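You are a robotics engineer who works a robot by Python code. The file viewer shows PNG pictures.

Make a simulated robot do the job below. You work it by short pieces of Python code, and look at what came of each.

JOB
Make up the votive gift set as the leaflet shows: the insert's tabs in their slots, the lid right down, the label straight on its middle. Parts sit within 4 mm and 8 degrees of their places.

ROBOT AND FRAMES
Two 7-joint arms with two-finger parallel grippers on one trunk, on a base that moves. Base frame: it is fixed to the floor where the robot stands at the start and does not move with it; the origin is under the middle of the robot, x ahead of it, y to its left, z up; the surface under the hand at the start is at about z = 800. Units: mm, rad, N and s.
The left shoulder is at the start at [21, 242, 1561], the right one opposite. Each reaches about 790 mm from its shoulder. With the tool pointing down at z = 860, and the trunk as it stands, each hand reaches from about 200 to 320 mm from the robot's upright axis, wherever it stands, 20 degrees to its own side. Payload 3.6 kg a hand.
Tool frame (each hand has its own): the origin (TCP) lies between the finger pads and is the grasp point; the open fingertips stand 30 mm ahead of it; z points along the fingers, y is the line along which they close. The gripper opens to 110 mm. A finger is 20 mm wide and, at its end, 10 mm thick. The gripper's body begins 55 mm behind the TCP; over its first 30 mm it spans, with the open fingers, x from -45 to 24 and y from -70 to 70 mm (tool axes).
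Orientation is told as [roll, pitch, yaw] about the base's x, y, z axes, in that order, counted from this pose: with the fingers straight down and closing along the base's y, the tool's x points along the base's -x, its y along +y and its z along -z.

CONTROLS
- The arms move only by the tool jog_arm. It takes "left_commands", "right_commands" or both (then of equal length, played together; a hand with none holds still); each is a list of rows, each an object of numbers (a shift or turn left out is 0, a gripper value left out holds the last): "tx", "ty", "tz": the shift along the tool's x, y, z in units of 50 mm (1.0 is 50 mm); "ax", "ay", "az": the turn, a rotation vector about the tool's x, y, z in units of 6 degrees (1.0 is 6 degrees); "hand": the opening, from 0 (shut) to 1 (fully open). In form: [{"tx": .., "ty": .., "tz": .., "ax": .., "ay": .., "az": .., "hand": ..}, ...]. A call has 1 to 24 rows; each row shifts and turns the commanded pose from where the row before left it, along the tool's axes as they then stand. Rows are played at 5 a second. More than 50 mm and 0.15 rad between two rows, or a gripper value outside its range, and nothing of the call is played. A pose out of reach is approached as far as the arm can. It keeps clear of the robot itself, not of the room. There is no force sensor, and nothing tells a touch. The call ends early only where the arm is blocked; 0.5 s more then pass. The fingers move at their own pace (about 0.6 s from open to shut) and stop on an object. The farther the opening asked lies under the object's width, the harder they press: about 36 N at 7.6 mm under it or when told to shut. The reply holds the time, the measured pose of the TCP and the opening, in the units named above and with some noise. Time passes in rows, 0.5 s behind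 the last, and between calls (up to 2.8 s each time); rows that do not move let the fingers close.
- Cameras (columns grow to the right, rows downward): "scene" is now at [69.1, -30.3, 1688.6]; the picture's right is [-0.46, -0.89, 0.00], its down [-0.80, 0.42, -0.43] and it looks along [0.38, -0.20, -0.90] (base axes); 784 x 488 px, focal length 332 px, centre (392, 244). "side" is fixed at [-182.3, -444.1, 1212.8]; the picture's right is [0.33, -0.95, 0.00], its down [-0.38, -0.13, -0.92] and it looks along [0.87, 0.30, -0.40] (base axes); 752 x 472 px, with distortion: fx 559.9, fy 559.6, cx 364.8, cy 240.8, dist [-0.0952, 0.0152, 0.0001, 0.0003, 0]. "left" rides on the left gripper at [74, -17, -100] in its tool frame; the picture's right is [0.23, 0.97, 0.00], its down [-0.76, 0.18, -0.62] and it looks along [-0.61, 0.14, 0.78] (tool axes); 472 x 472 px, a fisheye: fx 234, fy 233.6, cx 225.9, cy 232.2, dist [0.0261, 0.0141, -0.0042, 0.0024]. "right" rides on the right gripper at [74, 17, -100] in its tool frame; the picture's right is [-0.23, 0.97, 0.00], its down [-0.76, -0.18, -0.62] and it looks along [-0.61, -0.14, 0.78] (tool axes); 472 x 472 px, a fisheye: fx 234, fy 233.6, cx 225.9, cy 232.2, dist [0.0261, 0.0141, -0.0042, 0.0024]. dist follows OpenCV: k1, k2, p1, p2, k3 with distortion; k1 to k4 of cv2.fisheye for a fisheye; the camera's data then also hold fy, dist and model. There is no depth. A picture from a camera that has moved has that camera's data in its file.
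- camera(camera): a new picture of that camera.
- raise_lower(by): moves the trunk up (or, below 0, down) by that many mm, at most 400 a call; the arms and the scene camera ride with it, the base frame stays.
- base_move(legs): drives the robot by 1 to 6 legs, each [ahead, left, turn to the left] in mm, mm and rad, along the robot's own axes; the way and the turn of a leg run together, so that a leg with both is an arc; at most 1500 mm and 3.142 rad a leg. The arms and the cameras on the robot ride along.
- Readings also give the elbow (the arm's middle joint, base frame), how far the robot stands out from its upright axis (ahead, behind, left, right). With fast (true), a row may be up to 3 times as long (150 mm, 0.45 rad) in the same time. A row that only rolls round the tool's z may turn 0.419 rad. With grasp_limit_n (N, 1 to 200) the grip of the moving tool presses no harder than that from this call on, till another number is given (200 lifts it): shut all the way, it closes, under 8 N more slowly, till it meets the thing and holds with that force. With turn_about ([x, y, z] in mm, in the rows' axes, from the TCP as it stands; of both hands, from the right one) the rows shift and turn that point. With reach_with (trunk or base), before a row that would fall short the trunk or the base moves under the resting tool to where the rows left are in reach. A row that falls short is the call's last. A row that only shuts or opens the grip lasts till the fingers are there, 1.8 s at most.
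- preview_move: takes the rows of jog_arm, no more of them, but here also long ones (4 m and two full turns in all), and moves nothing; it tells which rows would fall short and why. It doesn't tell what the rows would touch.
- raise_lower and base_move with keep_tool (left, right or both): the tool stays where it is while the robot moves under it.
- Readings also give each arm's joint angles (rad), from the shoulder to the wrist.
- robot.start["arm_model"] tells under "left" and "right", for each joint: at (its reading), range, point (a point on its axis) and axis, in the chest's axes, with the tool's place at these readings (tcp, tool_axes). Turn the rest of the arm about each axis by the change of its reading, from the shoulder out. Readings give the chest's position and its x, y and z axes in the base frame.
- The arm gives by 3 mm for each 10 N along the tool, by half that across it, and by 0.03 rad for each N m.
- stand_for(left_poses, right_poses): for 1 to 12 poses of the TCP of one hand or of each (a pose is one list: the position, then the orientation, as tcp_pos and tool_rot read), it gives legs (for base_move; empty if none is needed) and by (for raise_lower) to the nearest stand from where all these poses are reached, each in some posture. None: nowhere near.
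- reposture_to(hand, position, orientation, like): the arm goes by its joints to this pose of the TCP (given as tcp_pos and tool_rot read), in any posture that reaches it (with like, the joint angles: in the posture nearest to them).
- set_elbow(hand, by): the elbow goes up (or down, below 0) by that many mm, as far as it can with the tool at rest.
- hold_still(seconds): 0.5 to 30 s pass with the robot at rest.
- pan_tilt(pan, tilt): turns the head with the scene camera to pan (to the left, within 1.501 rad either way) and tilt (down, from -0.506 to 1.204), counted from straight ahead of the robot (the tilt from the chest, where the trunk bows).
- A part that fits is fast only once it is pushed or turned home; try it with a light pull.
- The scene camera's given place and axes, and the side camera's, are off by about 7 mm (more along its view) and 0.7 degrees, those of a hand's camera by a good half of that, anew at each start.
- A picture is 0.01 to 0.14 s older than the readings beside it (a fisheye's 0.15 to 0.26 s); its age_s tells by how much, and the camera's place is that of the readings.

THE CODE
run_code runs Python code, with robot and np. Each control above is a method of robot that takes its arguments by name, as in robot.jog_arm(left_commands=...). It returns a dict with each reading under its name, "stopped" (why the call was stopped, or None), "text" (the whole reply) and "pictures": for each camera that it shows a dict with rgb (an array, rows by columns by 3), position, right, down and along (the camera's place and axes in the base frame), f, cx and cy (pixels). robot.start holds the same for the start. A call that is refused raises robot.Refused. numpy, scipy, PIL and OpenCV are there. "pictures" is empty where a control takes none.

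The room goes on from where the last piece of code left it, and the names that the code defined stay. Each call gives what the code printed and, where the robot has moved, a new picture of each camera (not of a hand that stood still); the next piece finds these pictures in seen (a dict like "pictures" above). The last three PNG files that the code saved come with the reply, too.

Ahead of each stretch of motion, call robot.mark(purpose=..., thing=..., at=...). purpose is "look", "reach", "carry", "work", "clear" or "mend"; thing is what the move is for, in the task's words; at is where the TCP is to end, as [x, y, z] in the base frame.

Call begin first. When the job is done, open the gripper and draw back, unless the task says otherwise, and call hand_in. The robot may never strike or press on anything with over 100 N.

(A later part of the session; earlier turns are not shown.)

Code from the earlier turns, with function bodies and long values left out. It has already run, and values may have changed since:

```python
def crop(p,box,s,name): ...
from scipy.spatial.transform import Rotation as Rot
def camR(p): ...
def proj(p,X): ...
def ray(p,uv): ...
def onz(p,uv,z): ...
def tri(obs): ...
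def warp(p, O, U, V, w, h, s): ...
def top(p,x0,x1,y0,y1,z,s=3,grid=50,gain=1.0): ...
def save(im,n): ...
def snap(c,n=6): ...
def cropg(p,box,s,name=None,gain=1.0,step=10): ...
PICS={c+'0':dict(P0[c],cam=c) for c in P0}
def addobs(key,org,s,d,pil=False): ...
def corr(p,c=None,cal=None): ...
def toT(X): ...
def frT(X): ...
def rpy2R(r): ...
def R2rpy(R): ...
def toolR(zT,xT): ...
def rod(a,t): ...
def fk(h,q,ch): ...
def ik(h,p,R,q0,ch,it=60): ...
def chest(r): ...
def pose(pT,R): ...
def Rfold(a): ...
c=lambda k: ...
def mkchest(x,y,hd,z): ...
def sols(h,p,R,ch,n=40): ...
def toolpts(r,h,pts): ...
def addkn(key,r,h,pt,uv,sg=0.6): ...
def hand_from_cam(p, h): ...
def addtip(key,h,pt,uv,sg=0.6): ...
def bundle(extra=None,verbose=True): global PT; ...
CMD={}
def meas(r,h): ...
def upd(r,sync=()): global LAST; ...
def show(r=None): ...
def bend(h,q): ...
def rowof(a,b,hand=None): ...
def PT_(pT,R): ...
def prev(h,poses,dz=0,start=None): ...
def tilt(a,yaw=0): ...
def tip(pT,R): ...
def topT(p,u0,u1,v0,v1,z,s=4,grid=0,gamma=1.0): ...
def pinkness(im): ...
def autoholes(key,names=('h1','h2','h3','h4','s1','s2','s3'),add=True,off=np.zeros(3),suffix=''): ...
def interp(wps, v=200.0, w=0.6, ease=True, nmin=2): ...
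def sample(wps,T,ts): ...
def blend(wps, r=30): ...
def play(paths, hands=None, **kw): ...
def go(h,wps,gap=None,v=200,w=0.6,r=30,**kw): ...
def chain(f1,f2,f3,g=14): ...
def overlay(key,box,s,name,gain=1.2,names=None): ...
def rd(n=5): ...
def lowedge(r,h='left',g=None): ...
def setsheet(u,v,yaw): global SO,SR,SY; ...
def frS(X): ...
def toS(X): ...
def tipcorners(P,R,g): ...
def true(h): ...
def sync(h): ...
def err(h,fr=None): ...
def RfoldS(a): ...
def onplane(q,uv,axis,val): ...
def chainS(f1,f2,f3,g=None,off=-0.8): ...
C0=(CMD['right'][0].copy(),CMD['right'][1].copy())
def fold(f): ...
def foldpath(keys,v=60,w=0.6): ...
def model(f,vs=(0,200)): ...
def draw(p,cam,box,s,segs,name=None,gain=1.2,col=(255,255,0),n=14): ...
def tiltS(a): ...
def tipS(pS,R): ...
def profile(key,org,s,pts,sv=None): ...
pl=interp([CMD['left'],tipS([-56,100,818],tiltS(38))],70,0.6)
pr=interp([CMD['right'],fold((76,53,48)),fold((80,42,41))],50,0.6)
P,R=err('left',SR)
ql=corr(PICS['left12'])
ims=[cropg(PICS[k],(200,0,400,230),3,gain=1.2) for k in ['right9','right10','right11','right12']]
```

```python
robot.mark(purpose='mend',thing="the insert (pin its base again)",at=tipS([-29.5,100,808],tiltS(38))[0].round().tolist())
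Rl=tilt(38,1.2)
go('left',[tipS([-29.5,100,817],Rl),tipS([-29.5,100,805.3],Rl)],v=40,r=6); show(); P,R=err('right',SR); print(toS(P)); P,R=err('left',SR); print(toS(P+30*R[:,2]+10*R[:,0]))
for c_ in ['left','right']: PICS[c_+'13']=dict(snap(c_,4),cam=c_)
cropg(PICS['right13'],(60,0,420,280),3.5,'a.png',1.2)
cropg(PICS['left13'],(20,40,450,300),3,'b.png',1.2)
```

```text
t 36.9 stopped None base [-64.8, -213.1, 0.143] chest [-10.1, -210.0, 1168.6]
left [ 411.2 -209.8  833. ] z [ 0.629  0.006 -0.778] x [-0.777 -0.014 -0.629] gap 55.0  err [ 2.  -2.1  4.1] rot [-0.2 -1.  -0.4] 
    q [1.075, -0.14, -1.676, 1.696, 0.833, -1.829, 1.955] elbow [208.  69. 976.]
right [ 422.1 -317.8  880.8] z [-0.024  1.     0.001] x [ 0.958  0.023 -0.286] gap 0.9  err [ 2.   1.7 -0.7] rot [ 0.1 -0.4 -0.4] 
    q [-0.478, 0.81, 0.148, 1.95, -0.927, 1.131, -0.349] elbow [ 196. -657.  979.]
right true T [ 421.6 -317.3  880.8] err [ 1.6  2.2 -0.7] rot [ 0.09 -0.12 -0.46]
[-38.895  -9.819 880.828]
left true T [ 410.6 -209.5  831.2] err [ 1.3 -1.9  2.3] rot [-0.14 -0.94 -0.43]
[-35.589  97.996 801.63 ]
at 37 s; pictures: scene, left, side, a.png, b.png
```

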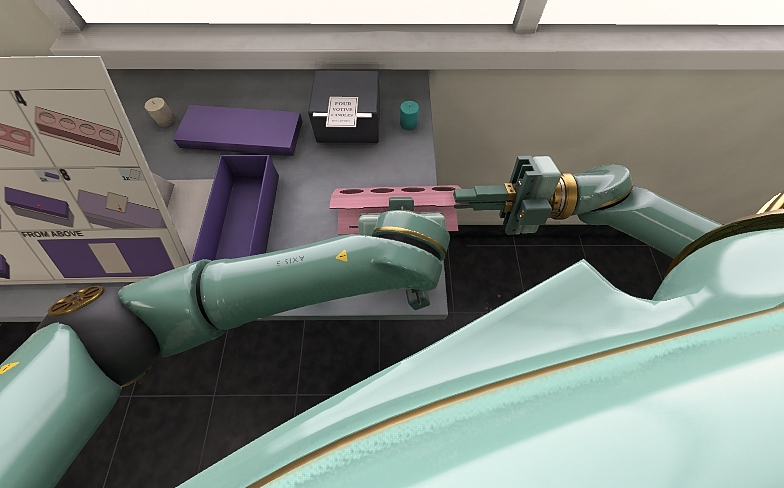

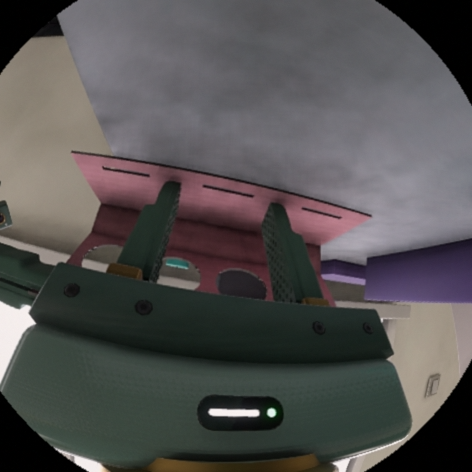

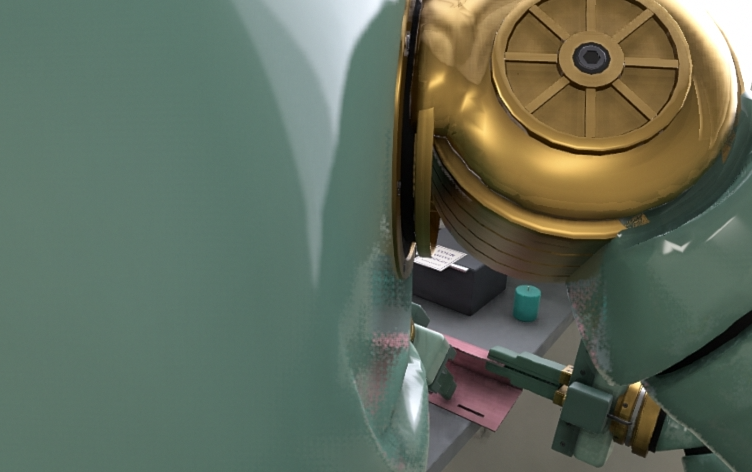

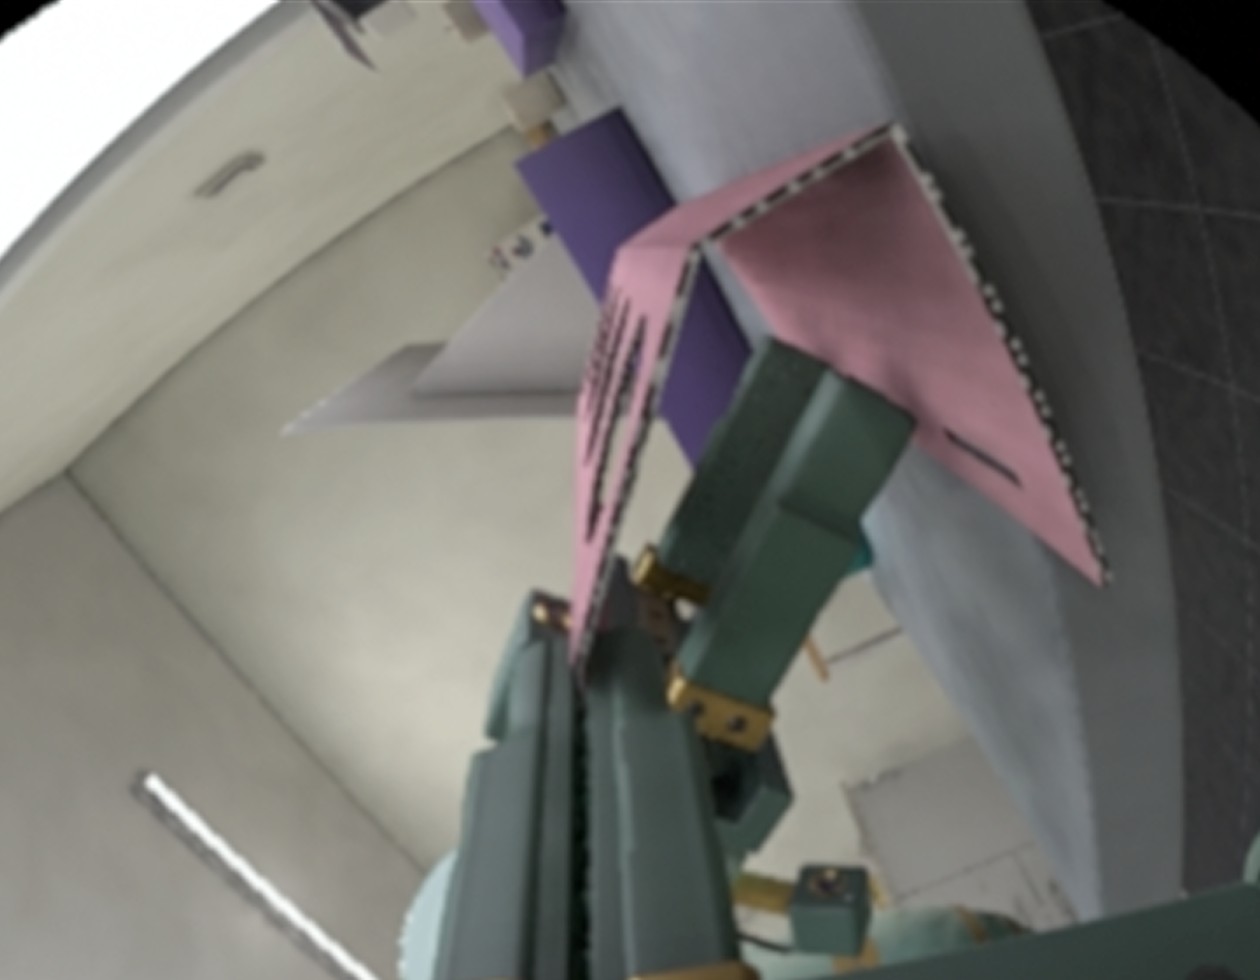

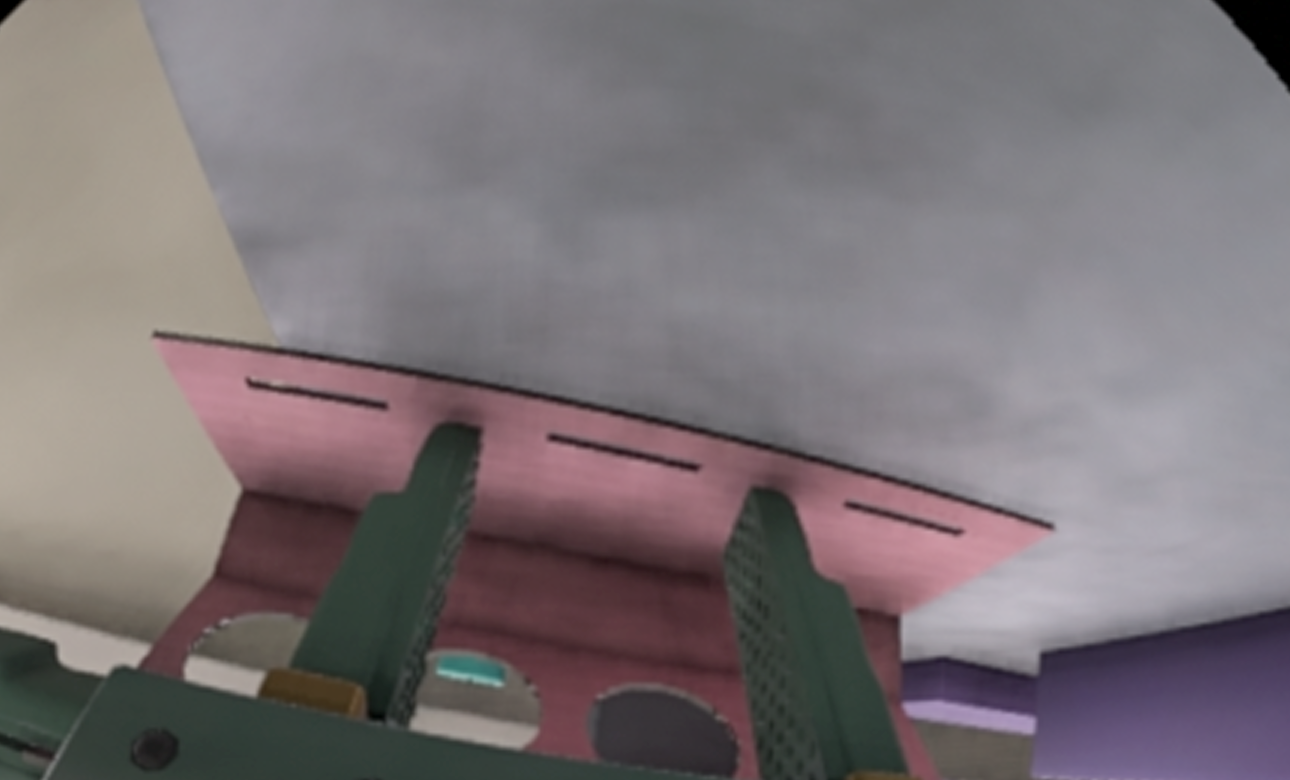

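```python
profile('right13',(60,0),3.5,[(1107,583),(897,129),(697,246),(582,677)])
ql=corr(PICS['left13'])
E=[onplane(ql,(20+uv[0]/3,40+uv[1]/3),2,801.6) for uv in [(154,337),(1053,529)]]; print(E)
qr=corr(PICS['right13'])
for nm,uv,ur in [('NR',(154,335),(1107,583)),('c1R',(243,490),(897,129)),('c2R',(217,575),(697,246)),('c1L',(903,612),(722,243)),('c2L',(903,703),(620,250))]:
    X,e=tri([(ql,np.array([20+uv[0]/3,40+uv[1]/3])),(qr,np.array([60+ur[0]/3.5,ur[1]/3.5]))]); print(nm,toS(X).round(1),e)
PICS['scene13']=dict(snap('scene',4),cam='scene')
save(topT(corr(PICS['scene13']),385,505,-340,-80,801.6,5,20),'a.png')
```

```text
right13 [[-49.7, 800.5], [19.1, 809.3], [16.0, 837.1], [-27.7, 877.2]] len [69.4 28.  59.3] dirs [  7.2  96.5 137.4] wall2 163.1 folds [89.2 41.  25.7]
[array([-53.114,   1.631, 801.6  ]), array([-51.099, 194.308, 801.6  ])]
NR [-49.9   0.5 800.5] [array([1.4, 1.6]), array([1.9, 1.7])]
c1R [ 19.   -1.5 810.4] [array([0.1, 0.4]), array([0.9, 0. ])]
c2R [ 16.   -1.  836.6] [array([-0.1,  1.1]), array([ 2.3, -0.7])]
c1L [  5.1 188.4 810.2] [array([ 0.1, -2.9]), array([-2.1,  0.6])]
c2L [ 17.6 198.7 837.4] [array([-0. ,  0.3]), array([ 0.2, -0.1])]
at 37 s; pictures: a.png
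```

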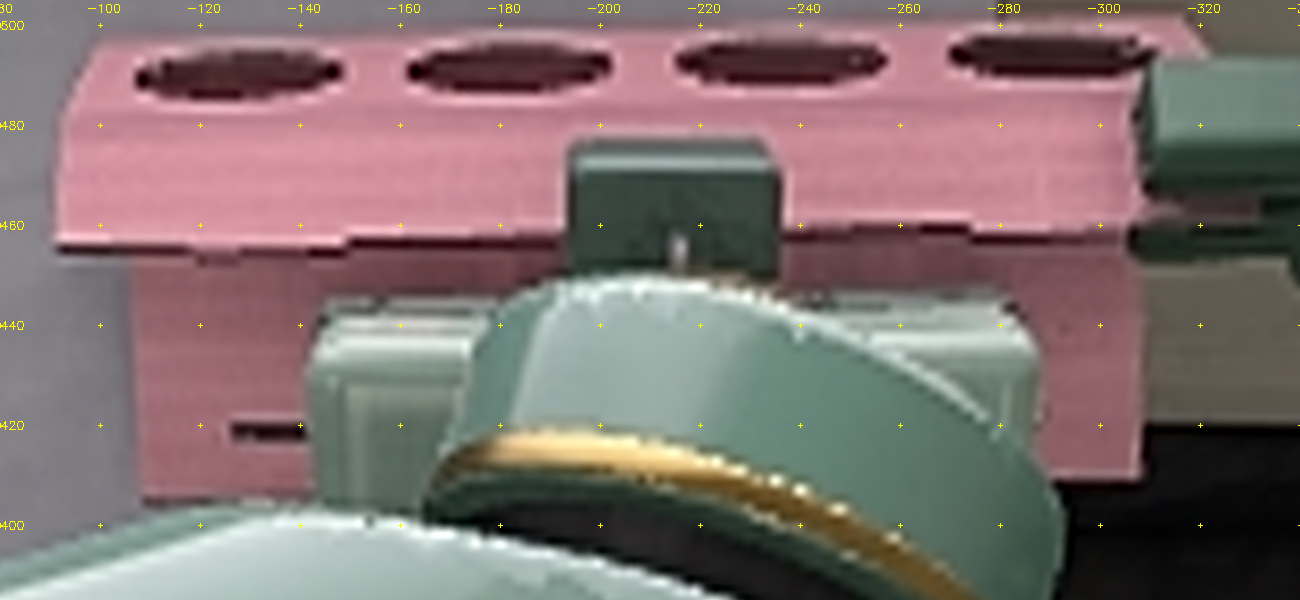

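```python
AXS=SR[:,1].copy()
setsheet(478.9,-306.5,1.5)
FO=np.zeros(3)
def fold(f):
    X,a=chainS(*f)
    return frS(X+np.array([-1.4,-12.2,-0.5])+FO), Rot.from_rotvec(-a*AXS).as_matrix()@C0[1]
print(toS(CMD['right'][0]),toS(fold((95,35,50))[0]))
pr=interp([CMD['right']]+[fold(f) for f in np.vstack([np.linspace((95,35,50),(80,55,70),5),np.linspace((80,55,70),(66,76,86),5)[1:]])],50,0.55)
print(len(pr),prev('right',pr))
robot.mark(purpose='work',thing='the insert (fold the deck and tab wall)',at=fold((58,92,100))[0].round().tolist())
play({'right':pr}); show(); P,R=err('right',SR); print(toS(P)); P,R=err('left',SR); print(toS(P+30*R[:,2]+10*R[:,0]))
for c_ in ['left','right']: PICS[c_+'14']=dict(snap(c_,4),cam=c_)
draw(PICS['right14'],'right',(160,60,420,300),4.5,model((66,76,86)),'a.png')
draw(PICS['left14'],'left',(20,100,450,320),3,model((66,76,86)),'b.png')
```

```text
[-59.137 -11.46  881.532] [-55.201 -12.2   873.573]
12 every row is in reach
t 39.6 stopped None base [-64.8, -213.0, 0.145] chest [-10.3, -209.7, 1168.5]
left [ 409.9 -208.6  831.3] z [ 0.624  0.007 -0.781] x [-0.781 -0.016 -0.624] gap 54.7  err [ 0.8 -1.   2.4] rot [-0.3 -0.6 -0.2] 
    q [1.073, -0.141, -1.676, 1.689, 0.834, -1.826, 1.953] elbow [212.  70. 976.]
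right [ 435.3 -316.6  851.7] z [-0.031  1.    -0.003] x [0.666 0.023 0.746] gap 0.9  err [1.  3.2 0.4] rot [-0.2 -0.2  0.1] 
    q [-0.354, 0.656, 0.168, 1.815, -1.164, 1.319, -1.461] elbow [ 189. -623.  940.]
right true T [ 434.6 -318.3  854.2] err [0.4 1.6 2.9] rot [ 0.01 -0.13  0.14]
[-44.549 -10.601 854.242]
left true T [ 411.  -209.5  831.4] err [ 1.7 -1.9  2.4] rot [-0.11 -0.72 -0.14]
[-54.412  98.586 801.715]
at 40 s; pictures: scene, right, side, a.png, b.png
```

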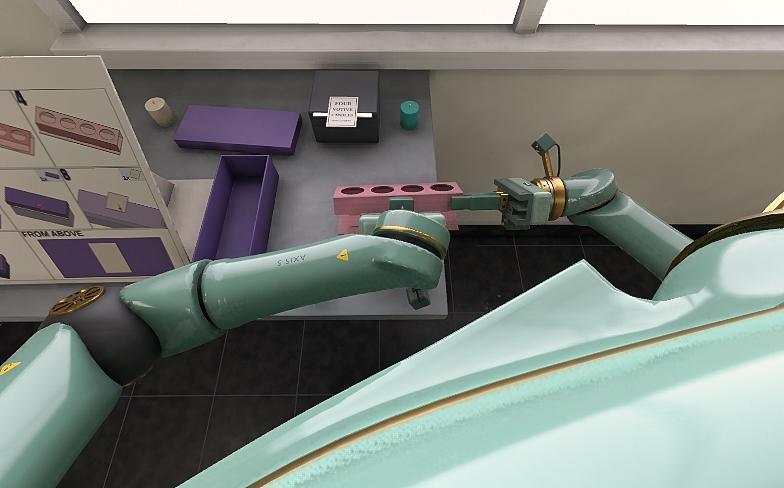

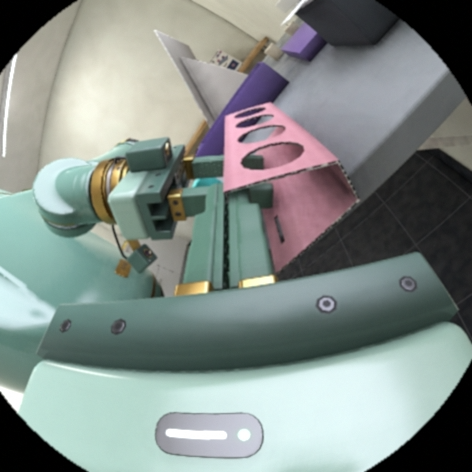

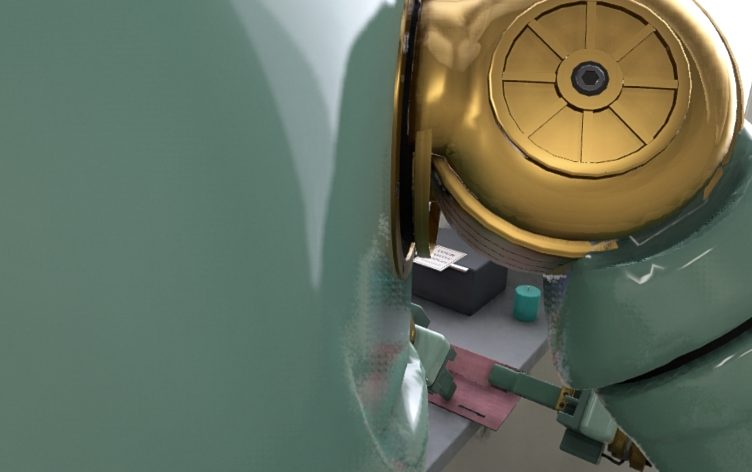

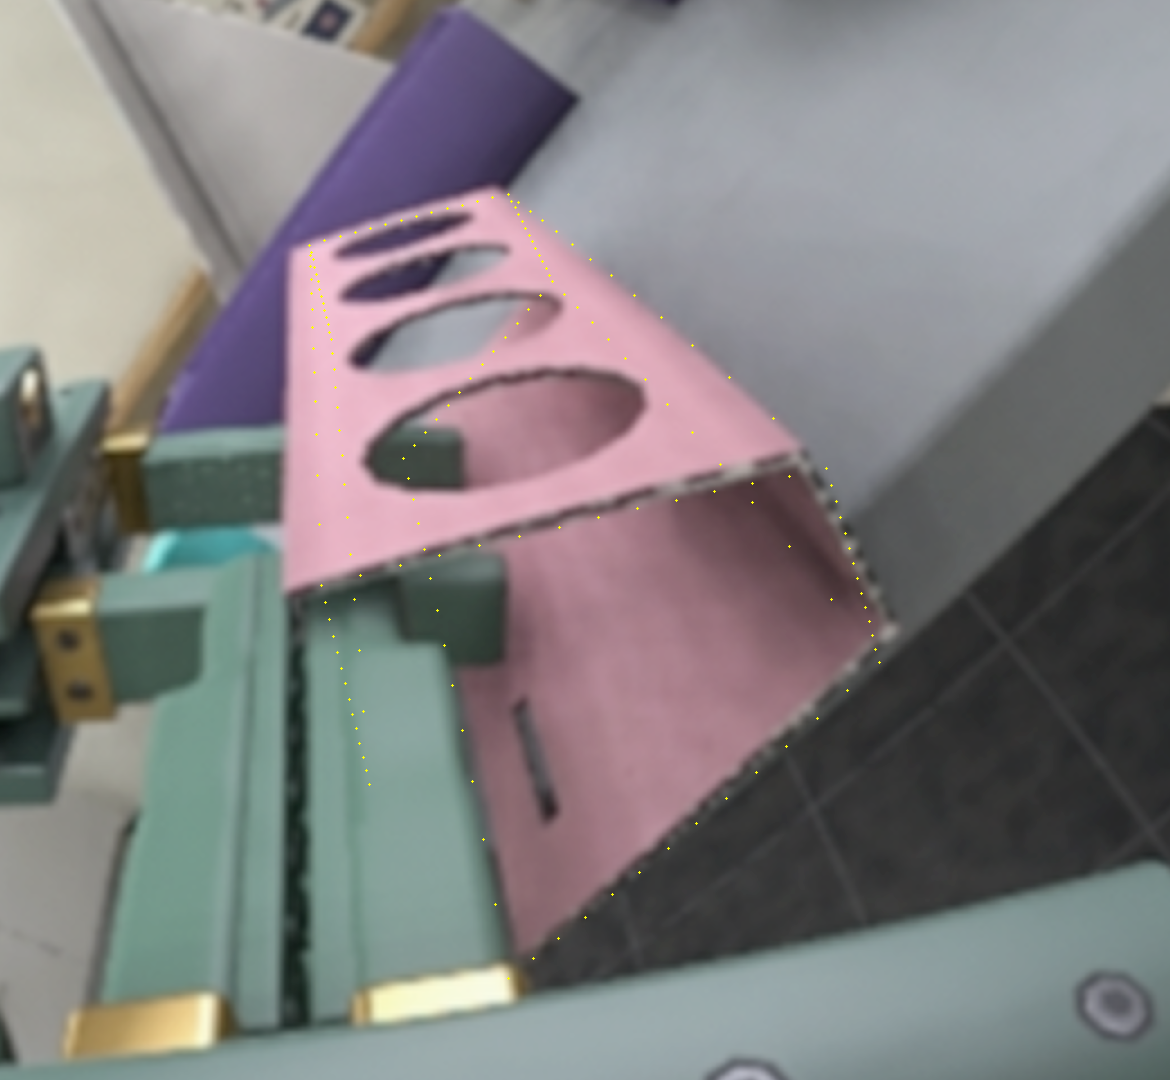

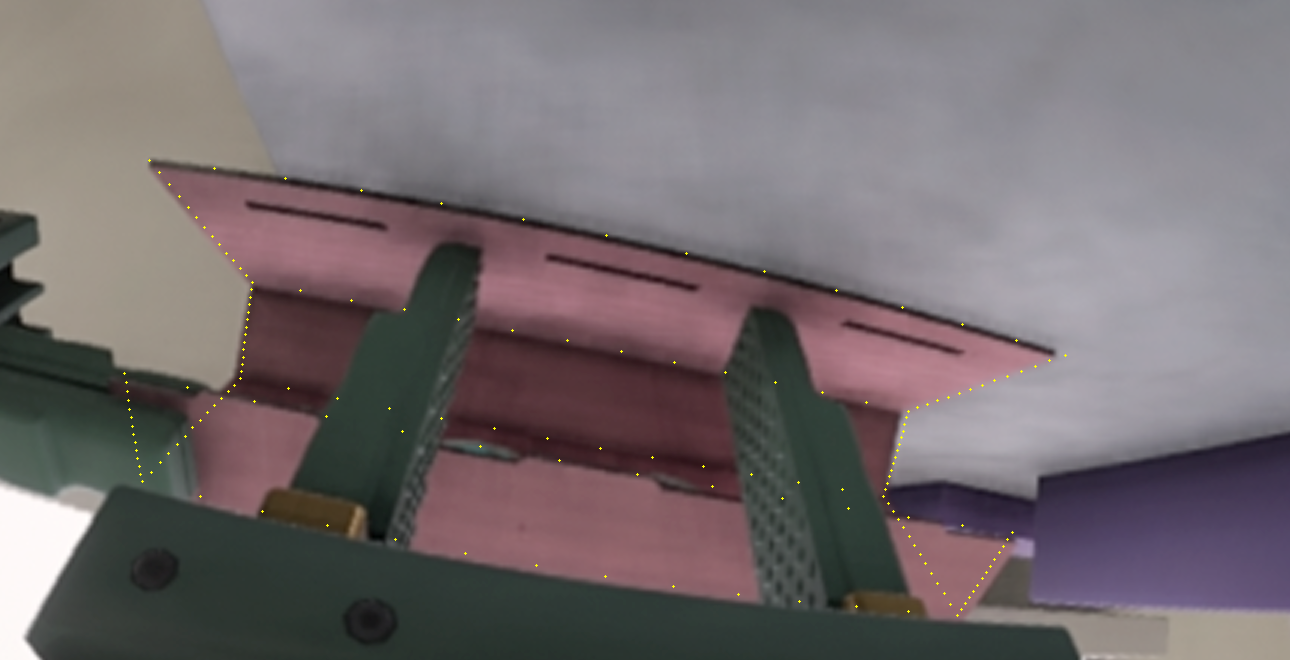

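```python
def edgeS(e,a,z=799.2,sv=100):
    R=tilt(a,1.7); return (frS([e-1.2,sv+0.5,z])-30*R[:,2]-10*R[:,0],R)
print(toS(CMD['left'][0]),toS(edgeS(-54.3,38)[0]))
pr=interp([CMD['right'],fold((60,83,91)),fold((56,88,95)),fold((52,96,99))],40,0.45)
pl=interp([CMD['left'],edgeS(-60,29),edgeS(-65,19)],30,0.4)
print(len(pr),len(pl),prev('right',pr),prev('left',pl))
play({'right':pr,'left':[CMD['left']]*(len(pr)-1)+pl}); show(); P,R=err('right',SR); print(toS(P)); P,R=err('left',SR); print(toS(P+30*R[:,2]+10*R[:,0]))
for c_ in ['left','right']: PICS[c_+'15']=dict(snap(c_,4),cam=c_)
draw(PICS['right15'],'right',(160,60,420,300),4.5,model((52,96,99)),'a.png')
draw(PICS['left15'],'left',(20,100,450,320),3,model((52,96,99)),'b.png')
```

```text
[-67.094 100.656 828.94 ] [-66.09  100.463 828.997]
5 6 every row is in reach every row is in reach
t 41.8 stopped None base [-64.8, -213.0, 0.143] chest [-9.9, -210.0, 1168.2]
left [ 412.3 -209.2  833.4] z [ 0.338  0.008 -0.941] x [-0.941 -0.021 -0.338] gap 55.2  err [ 2.5 -1.4  2.6] rot [ 0.  -0.8 -0.4] 
    q [1.094, -0.211, -1.517, 1.532, 1.239, -1.944, 1.829] elbow [222.  52. 987.]
right [ 441.5 -318.2  840.5] z [-0.036  0.999 -0.002] x [0.391 0.016 0.92 ] gap 0.9  err [0.7 1.5 0.5] rot [-0.1  0.   0.3] 
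    q [-0.305, 0.613, 0.171, 1.756, -1.232, 1.386, -1.805] elbow [ 191. -614.  929.]
right true T [ 442.  -318.   840.7] err [1.1 1.7 0.7] rot [-0.1  -0.    0.24]
[-37.228 -10.517 840.717]
left true T [ 412.4 -208.1  833.4] err [ 2.6 -0.4  2.6] rot [ 0.03 -0.88 -0.3 ]
[-63.105 100.133 801.76 ]
at 42 s; pictures: scene, right, left, side, a.png, b.png
```

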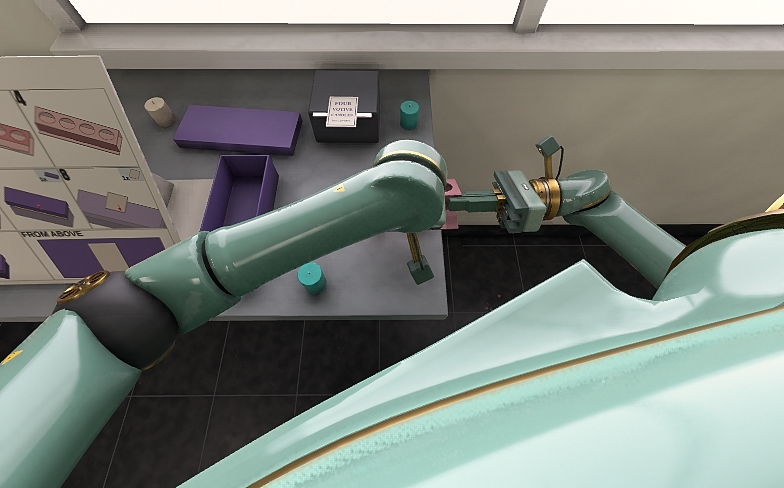

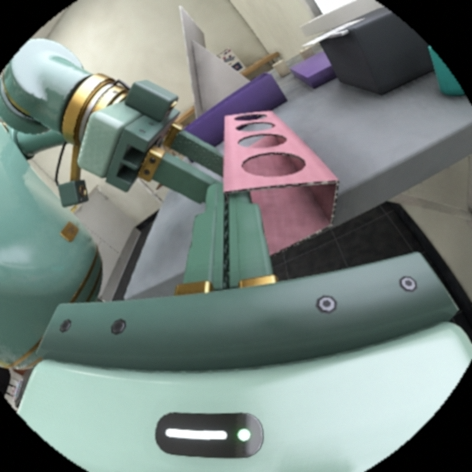

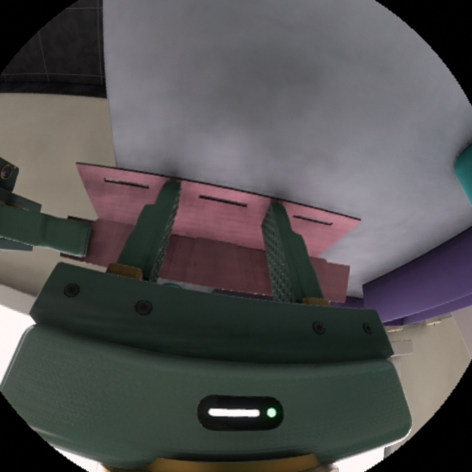

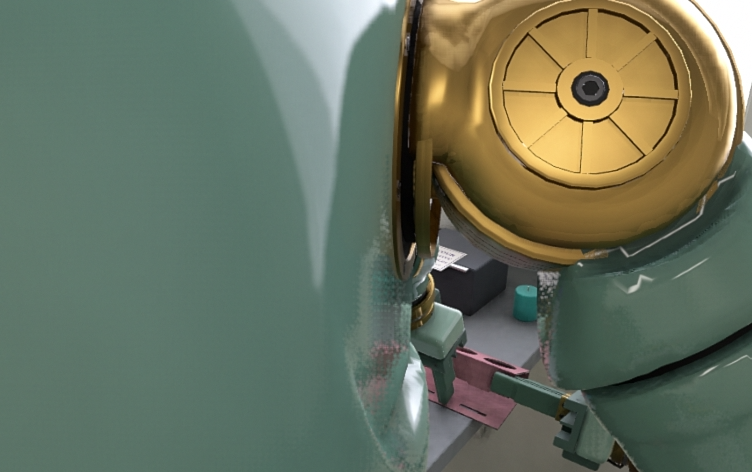

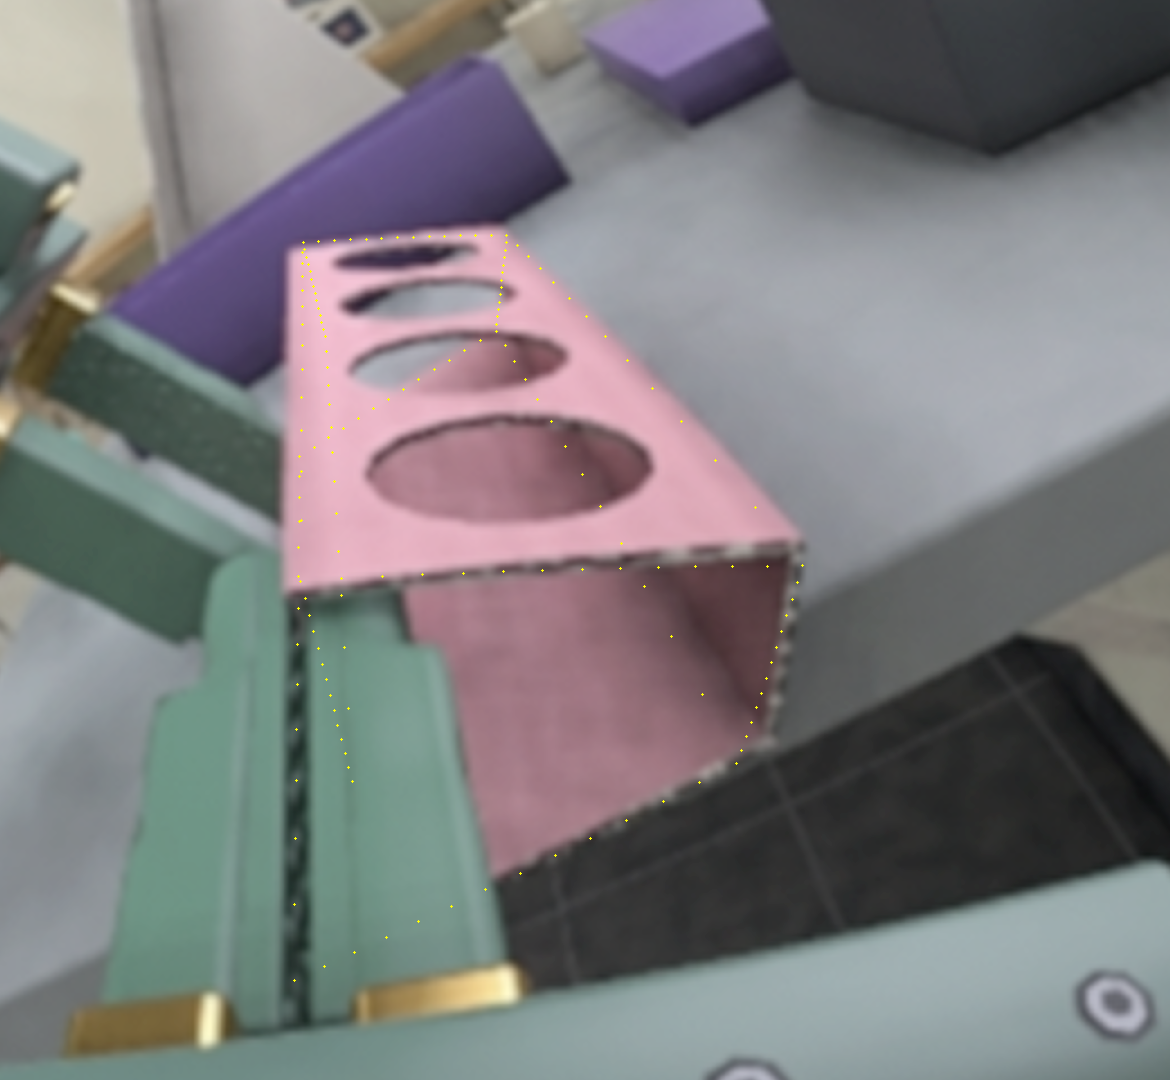

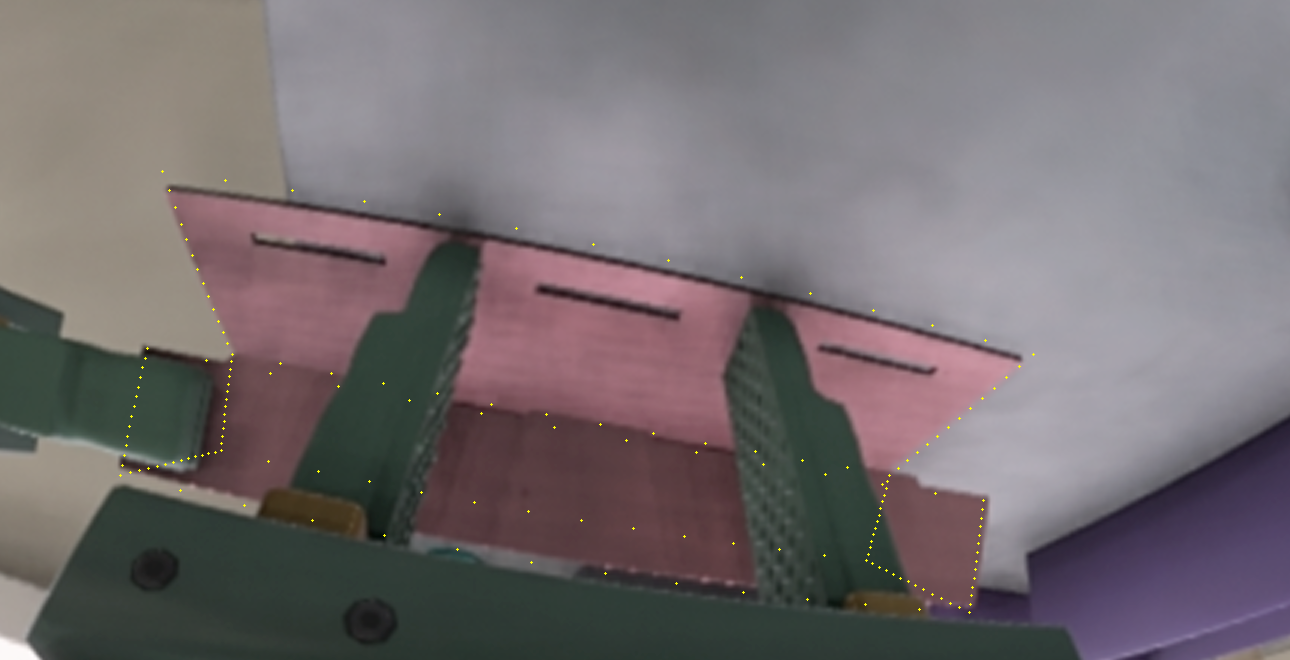

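```python
ql=corr(PICS['left15']); P,R=hand_from_cam(PICS['left15'],'left'); le=toS(P+30*R[:,2]+10*R[:,0])
def lp(key,org,s,uvs,z): 
    q=corr(PICS[key]); return np.array([onplane(q,(org[0]+a/s,org[1]+b/s),2,z) for a,b in uvs]).round(1)
print(le); print(lp('left15',(20,100),3,[(167,190),(460,237),(765,297),(1021,360),(609,302),(460,242),(765,307)],le[2]))
P,R=hand_from_cam(PICS['left14'],'left'); le=toS(P+30*R[:,2]+10*R[:,0])
print(le); print(lp('left14',(20,100),3,[(149,165),(460,213),(765,281),(1054,355),(622,272),(460,242),(765,307)],le[2]))
for k in ['side15']:
    PICS[k]=dict(snap('side',4),cam='side'); save(topT(corr(PICS[k]),390,450,-330,-230,801.6,10,10),'a.png')
```

```text
[-63.105 100.133 801.76 ]
[[-64.1  -0.3 801.8]
 [-64.1  66.1 801.8]
 [-65.3 130.  801.8]
 [-66.5 198.5 801.8]
 [-52.9  99.1 801.8]
 [-62.6  66.2 801.8]
 [-62.2 131.2 801.8]]
[-54.412  98.586 801.715]
[[-67.1  -1.1 801.7]
 [-67.   65.  801.7]
 [-65.7 124.9 801.7]
 [-67.9 197.9 801.7]
 [-54.6  98.1 801.7]
 [-53.5  64.5 801.7]
 [-53.  129.8 801.7]]
at 42 s; pictures: a.png
```

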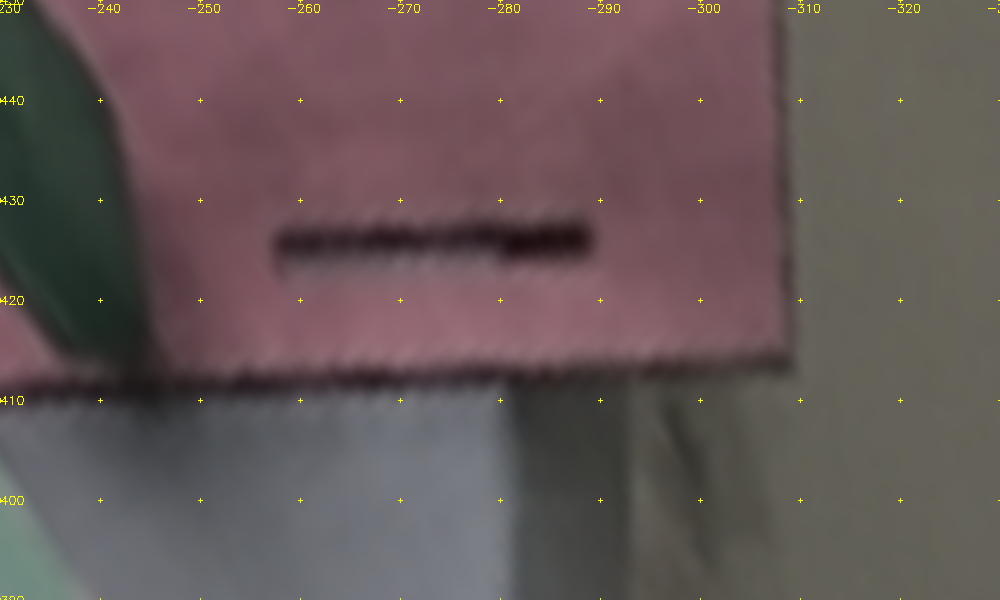

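```python
setsheet(483.0,-306.5,2.0)
def edgeS(e,a,z=798.4,sv=100):
    R=tilt(a,2.3); return (frS([e-3.1,sv+0.5,z])-30*R[:,2]-10*R[:,0],R)
print(toS(CMD['left'][0]),toS(edgeS(-67.3,19,799.2)[0]))
FO=np.array([0.5,0,0.])
pl=[edgeS(-67.3,14,798.7),edgeS(-67.6,8),edgeS(-70.5,3),edgeS(-76.5,0),edgeS(-81,-1.2),edgeS(-82.7,-1.2)]
pr=[CMD['right']]*2+[fold((54,96,99)),fold((60,94,99)),fold((68,92,98)),fold((75,91,96)),fold((80,90,95))]
print(prev('right',pr),prev('left',pl))
play({'right':pr,'left':pl}); show(); P,R=err('right',SR); print(toS(P)); P,R=err('left',SR); print(toS(P+30*R[:,2]-10*R[:,0]))
for c_ in ['left','right','side']: PICS[c_+'16']=dict(snap(c_,4),cam=c_)
draw(PICS['right16'],'right',(160,60,420,300),4.5,model((80,90,95)),'a.png')
draw(PICS['left16'],'left',(20,120,400,320),3.5,model((80,90,95)),'b.png')
save(topT(corr(PICS['side16']),390,450,-330,-230,801.6,10,10),'c.png')
```

```text
[-69.73  101.219 830.821] [-70.712 100.498 830.821]
every row is in reach every row is in reach
t 43.5 stopped None base [-64.8, -213.0, 0.143] chest [-10.1, -209.9, 1168.2]
left [ 406.5 -209.6  832.7] z [-0.009 -0.004 -1.   ] x [-0.999 -0.032  0.009] gap 55.2  err [ 2.1 -1.   4.5] rot [-0.2 -0.7 -0.5] 
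    q [1.129, -0.314, -1.414, 1.258, 1.632, -2.093, 1.754] elbow [ 232.   20. 1004.]
right [ 430.8 -318.4  825.1] z [-0.029  1.     0.   ] x [0.086 0.002 0.996] gap 0.9  err [1.1 2.2 1. ] rot [ 0.  -0.1 -0.1] 
    q [-0.318, 0.567, 0.171, 1.728, -1.269, 1.417, -2.168] elbow [ 181. -606.  921.]
right true T [ 431.5 -319.4  823.6] err [ 1.8  1.1 -0.5] rot [0.11 0.07 0.02]
[-51.912 -11.076 823.576]
left true T [ 407.4 -210.1  831.7] err [ 3.  -1.5  3.5] rot [ 0.01 -0.74 -0.52]
[-62.462  98.992 801.618]
at 44 s; pictures: scene, right, left, side, a.png, b.png, c.png
```

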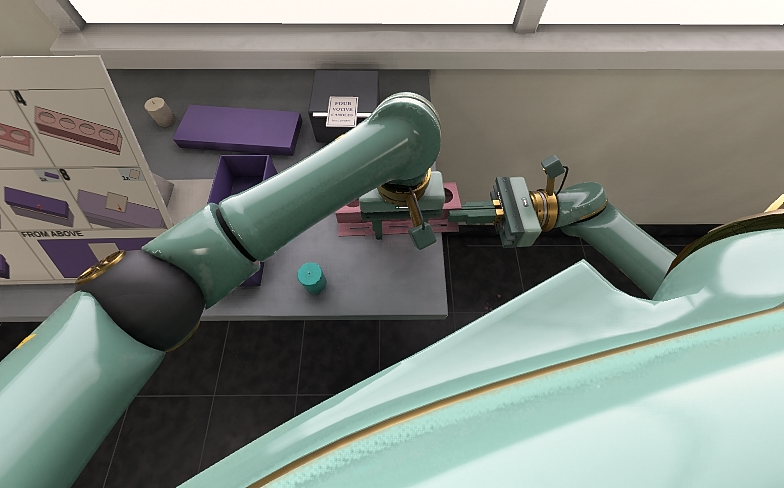

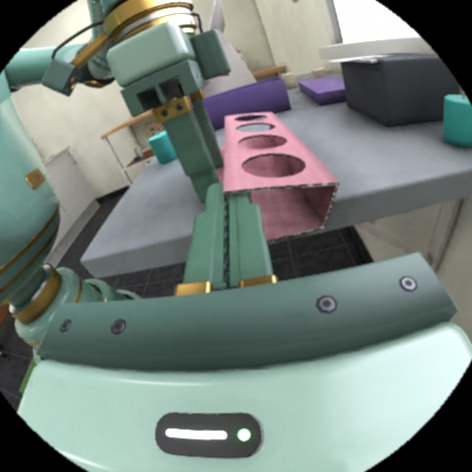

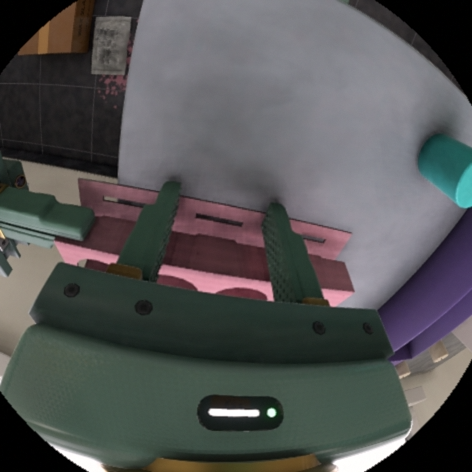

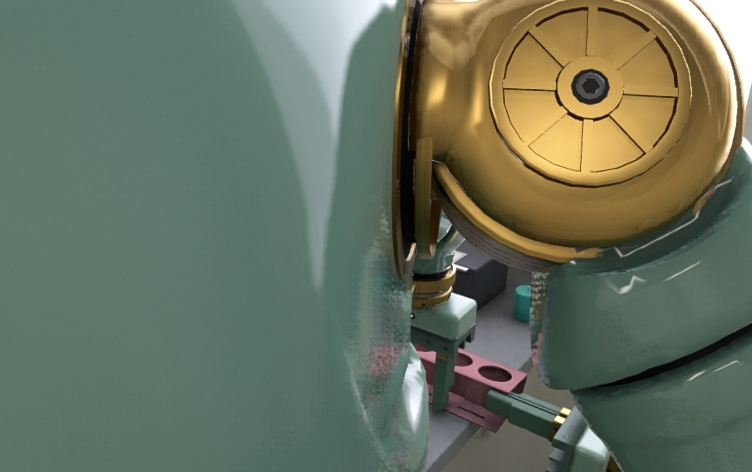

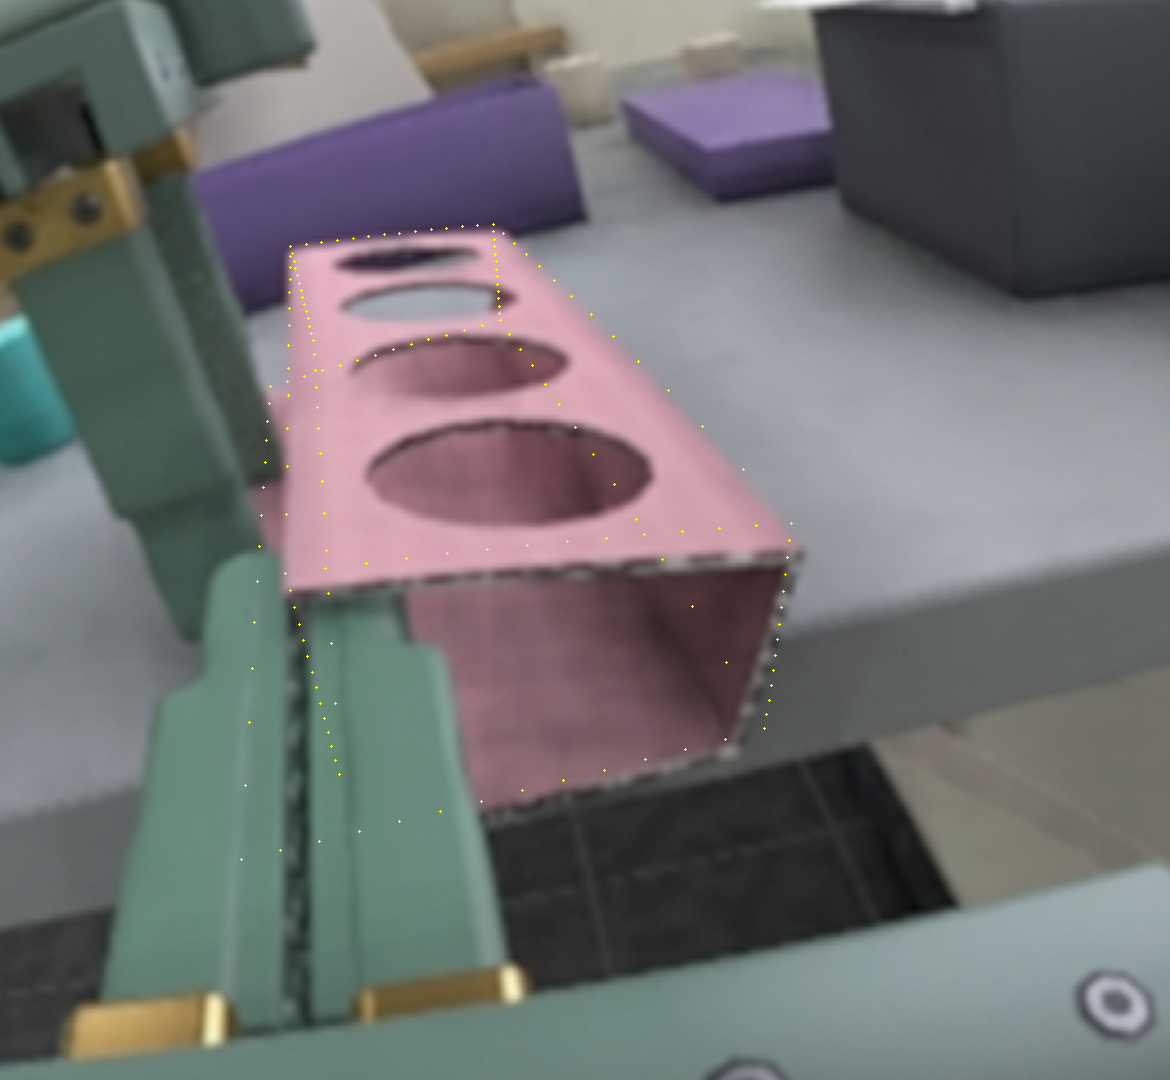

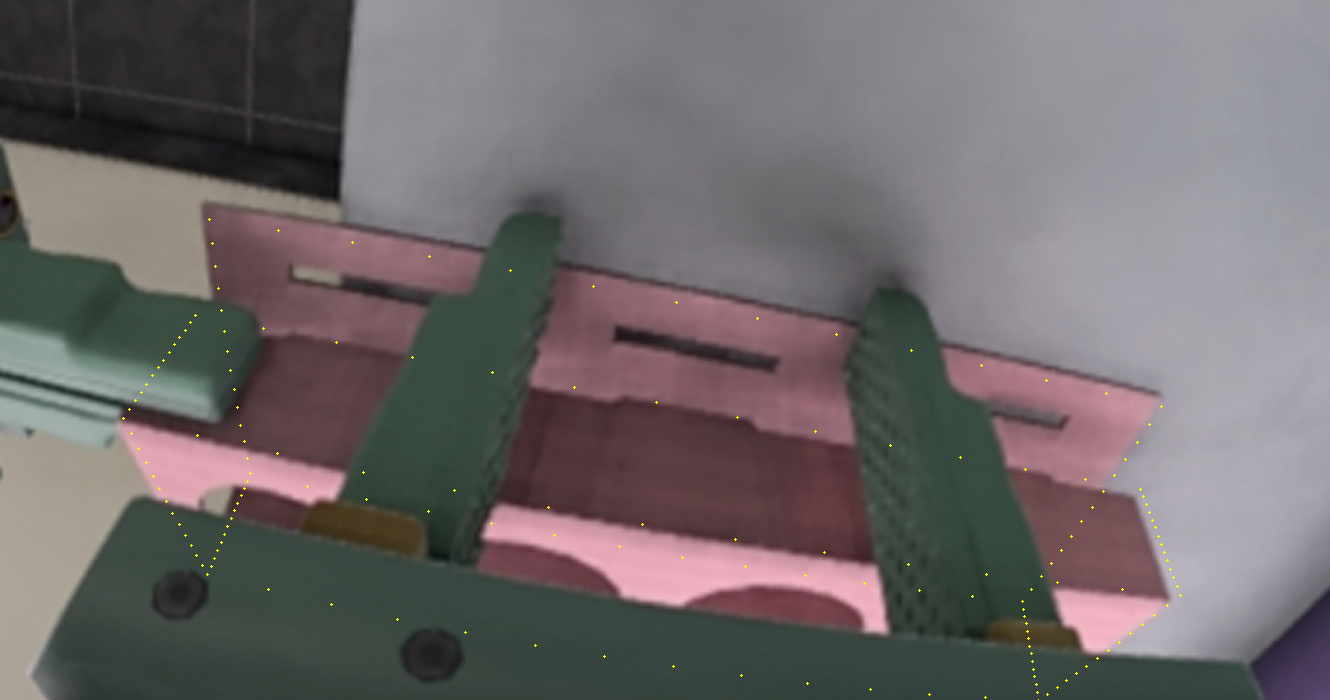

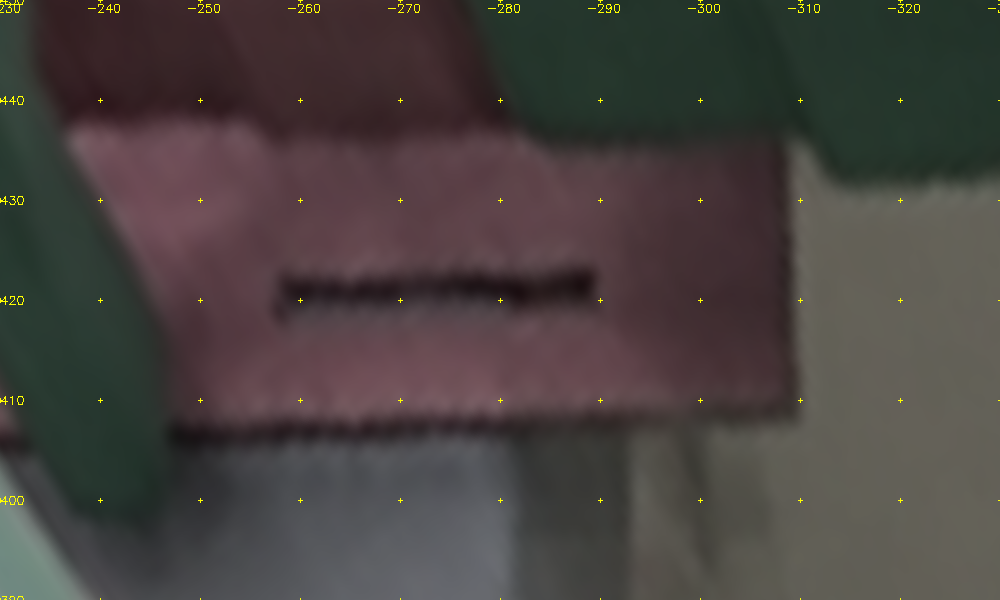

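```python
P,R=hand_from_cam(PICS['left16'],'left'); le=toS(P+30*R[:,2]-10*R[:,0]); print('far face',le)
print(lp('left16',(20,120),3.5,[(203,205),(700,290),(1160,395),(617,326),(779,358),(615,340),(774,371),(291,264),(292,280),(1068,416),(1062,429)],le[2]))
print('finger near corners',lp('left16',(20,120),3.5,[(560,216),(875,288)],le[2]))
ql=corr(PICS['left16']); qs=corr(PICS['side16'])
def onp(q,uv,sv): return onplane(q,uv,1,sv).round(1)
L=lambda a,b:np.array([20+a/3.5,120+b/3.5])
print('left end: bottom, top',onp(ql,L(1136,497),198.5),onp(ql,L(1170,600),198.5),'right top',onp(ql,L(118,421),-1))
cropg(PICS['side16'],(430,360,530,440),12,'a.png',1.6)
cropg(PICS['left16'],(150,195,290,285),10,'b.png',1.5)
profile('right16',(160,60),4.5,[(500,818),(735,752),(797,555),(288,595)],sv=0)
```

```text
far face [-62.462  98.992 801.618]
[[-72.2  -1.  801.6]
 [-72.9  96.1 801.6]
 [-72.1 198.  801.6]
 [-61.7  82.7 801.6]
 [-61.5 114.1 801.6]
 [-58.5  82.8 801.6]
 [-58.3 114.  801.6]
 [-62.3  17.7 801.6]
 [-58.6  17.7 801.6]
 [-61.7 178.9 801.6]
 [-58.1 179.4 801.6]]
finger near corners [[-82.2  69.2 801.6]
 [-80.9 126.9 801.6]]
left end: bottom, top [-52.4 198.5 813.3] [-49.  198.5 839.6] right top [-50.2  -1.  840. ]
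right16 [[-35.6, 798.0], [-4.1, 799.0], [5.4, 825.4], [-51.3, 836.8]] len [31.5 28.  57.8] dirs [  1.8  70.2 168.6] wall2 264.9 folds [68.4 98.4 96.3]
at 44 s; pictures: a.png, b.png
```

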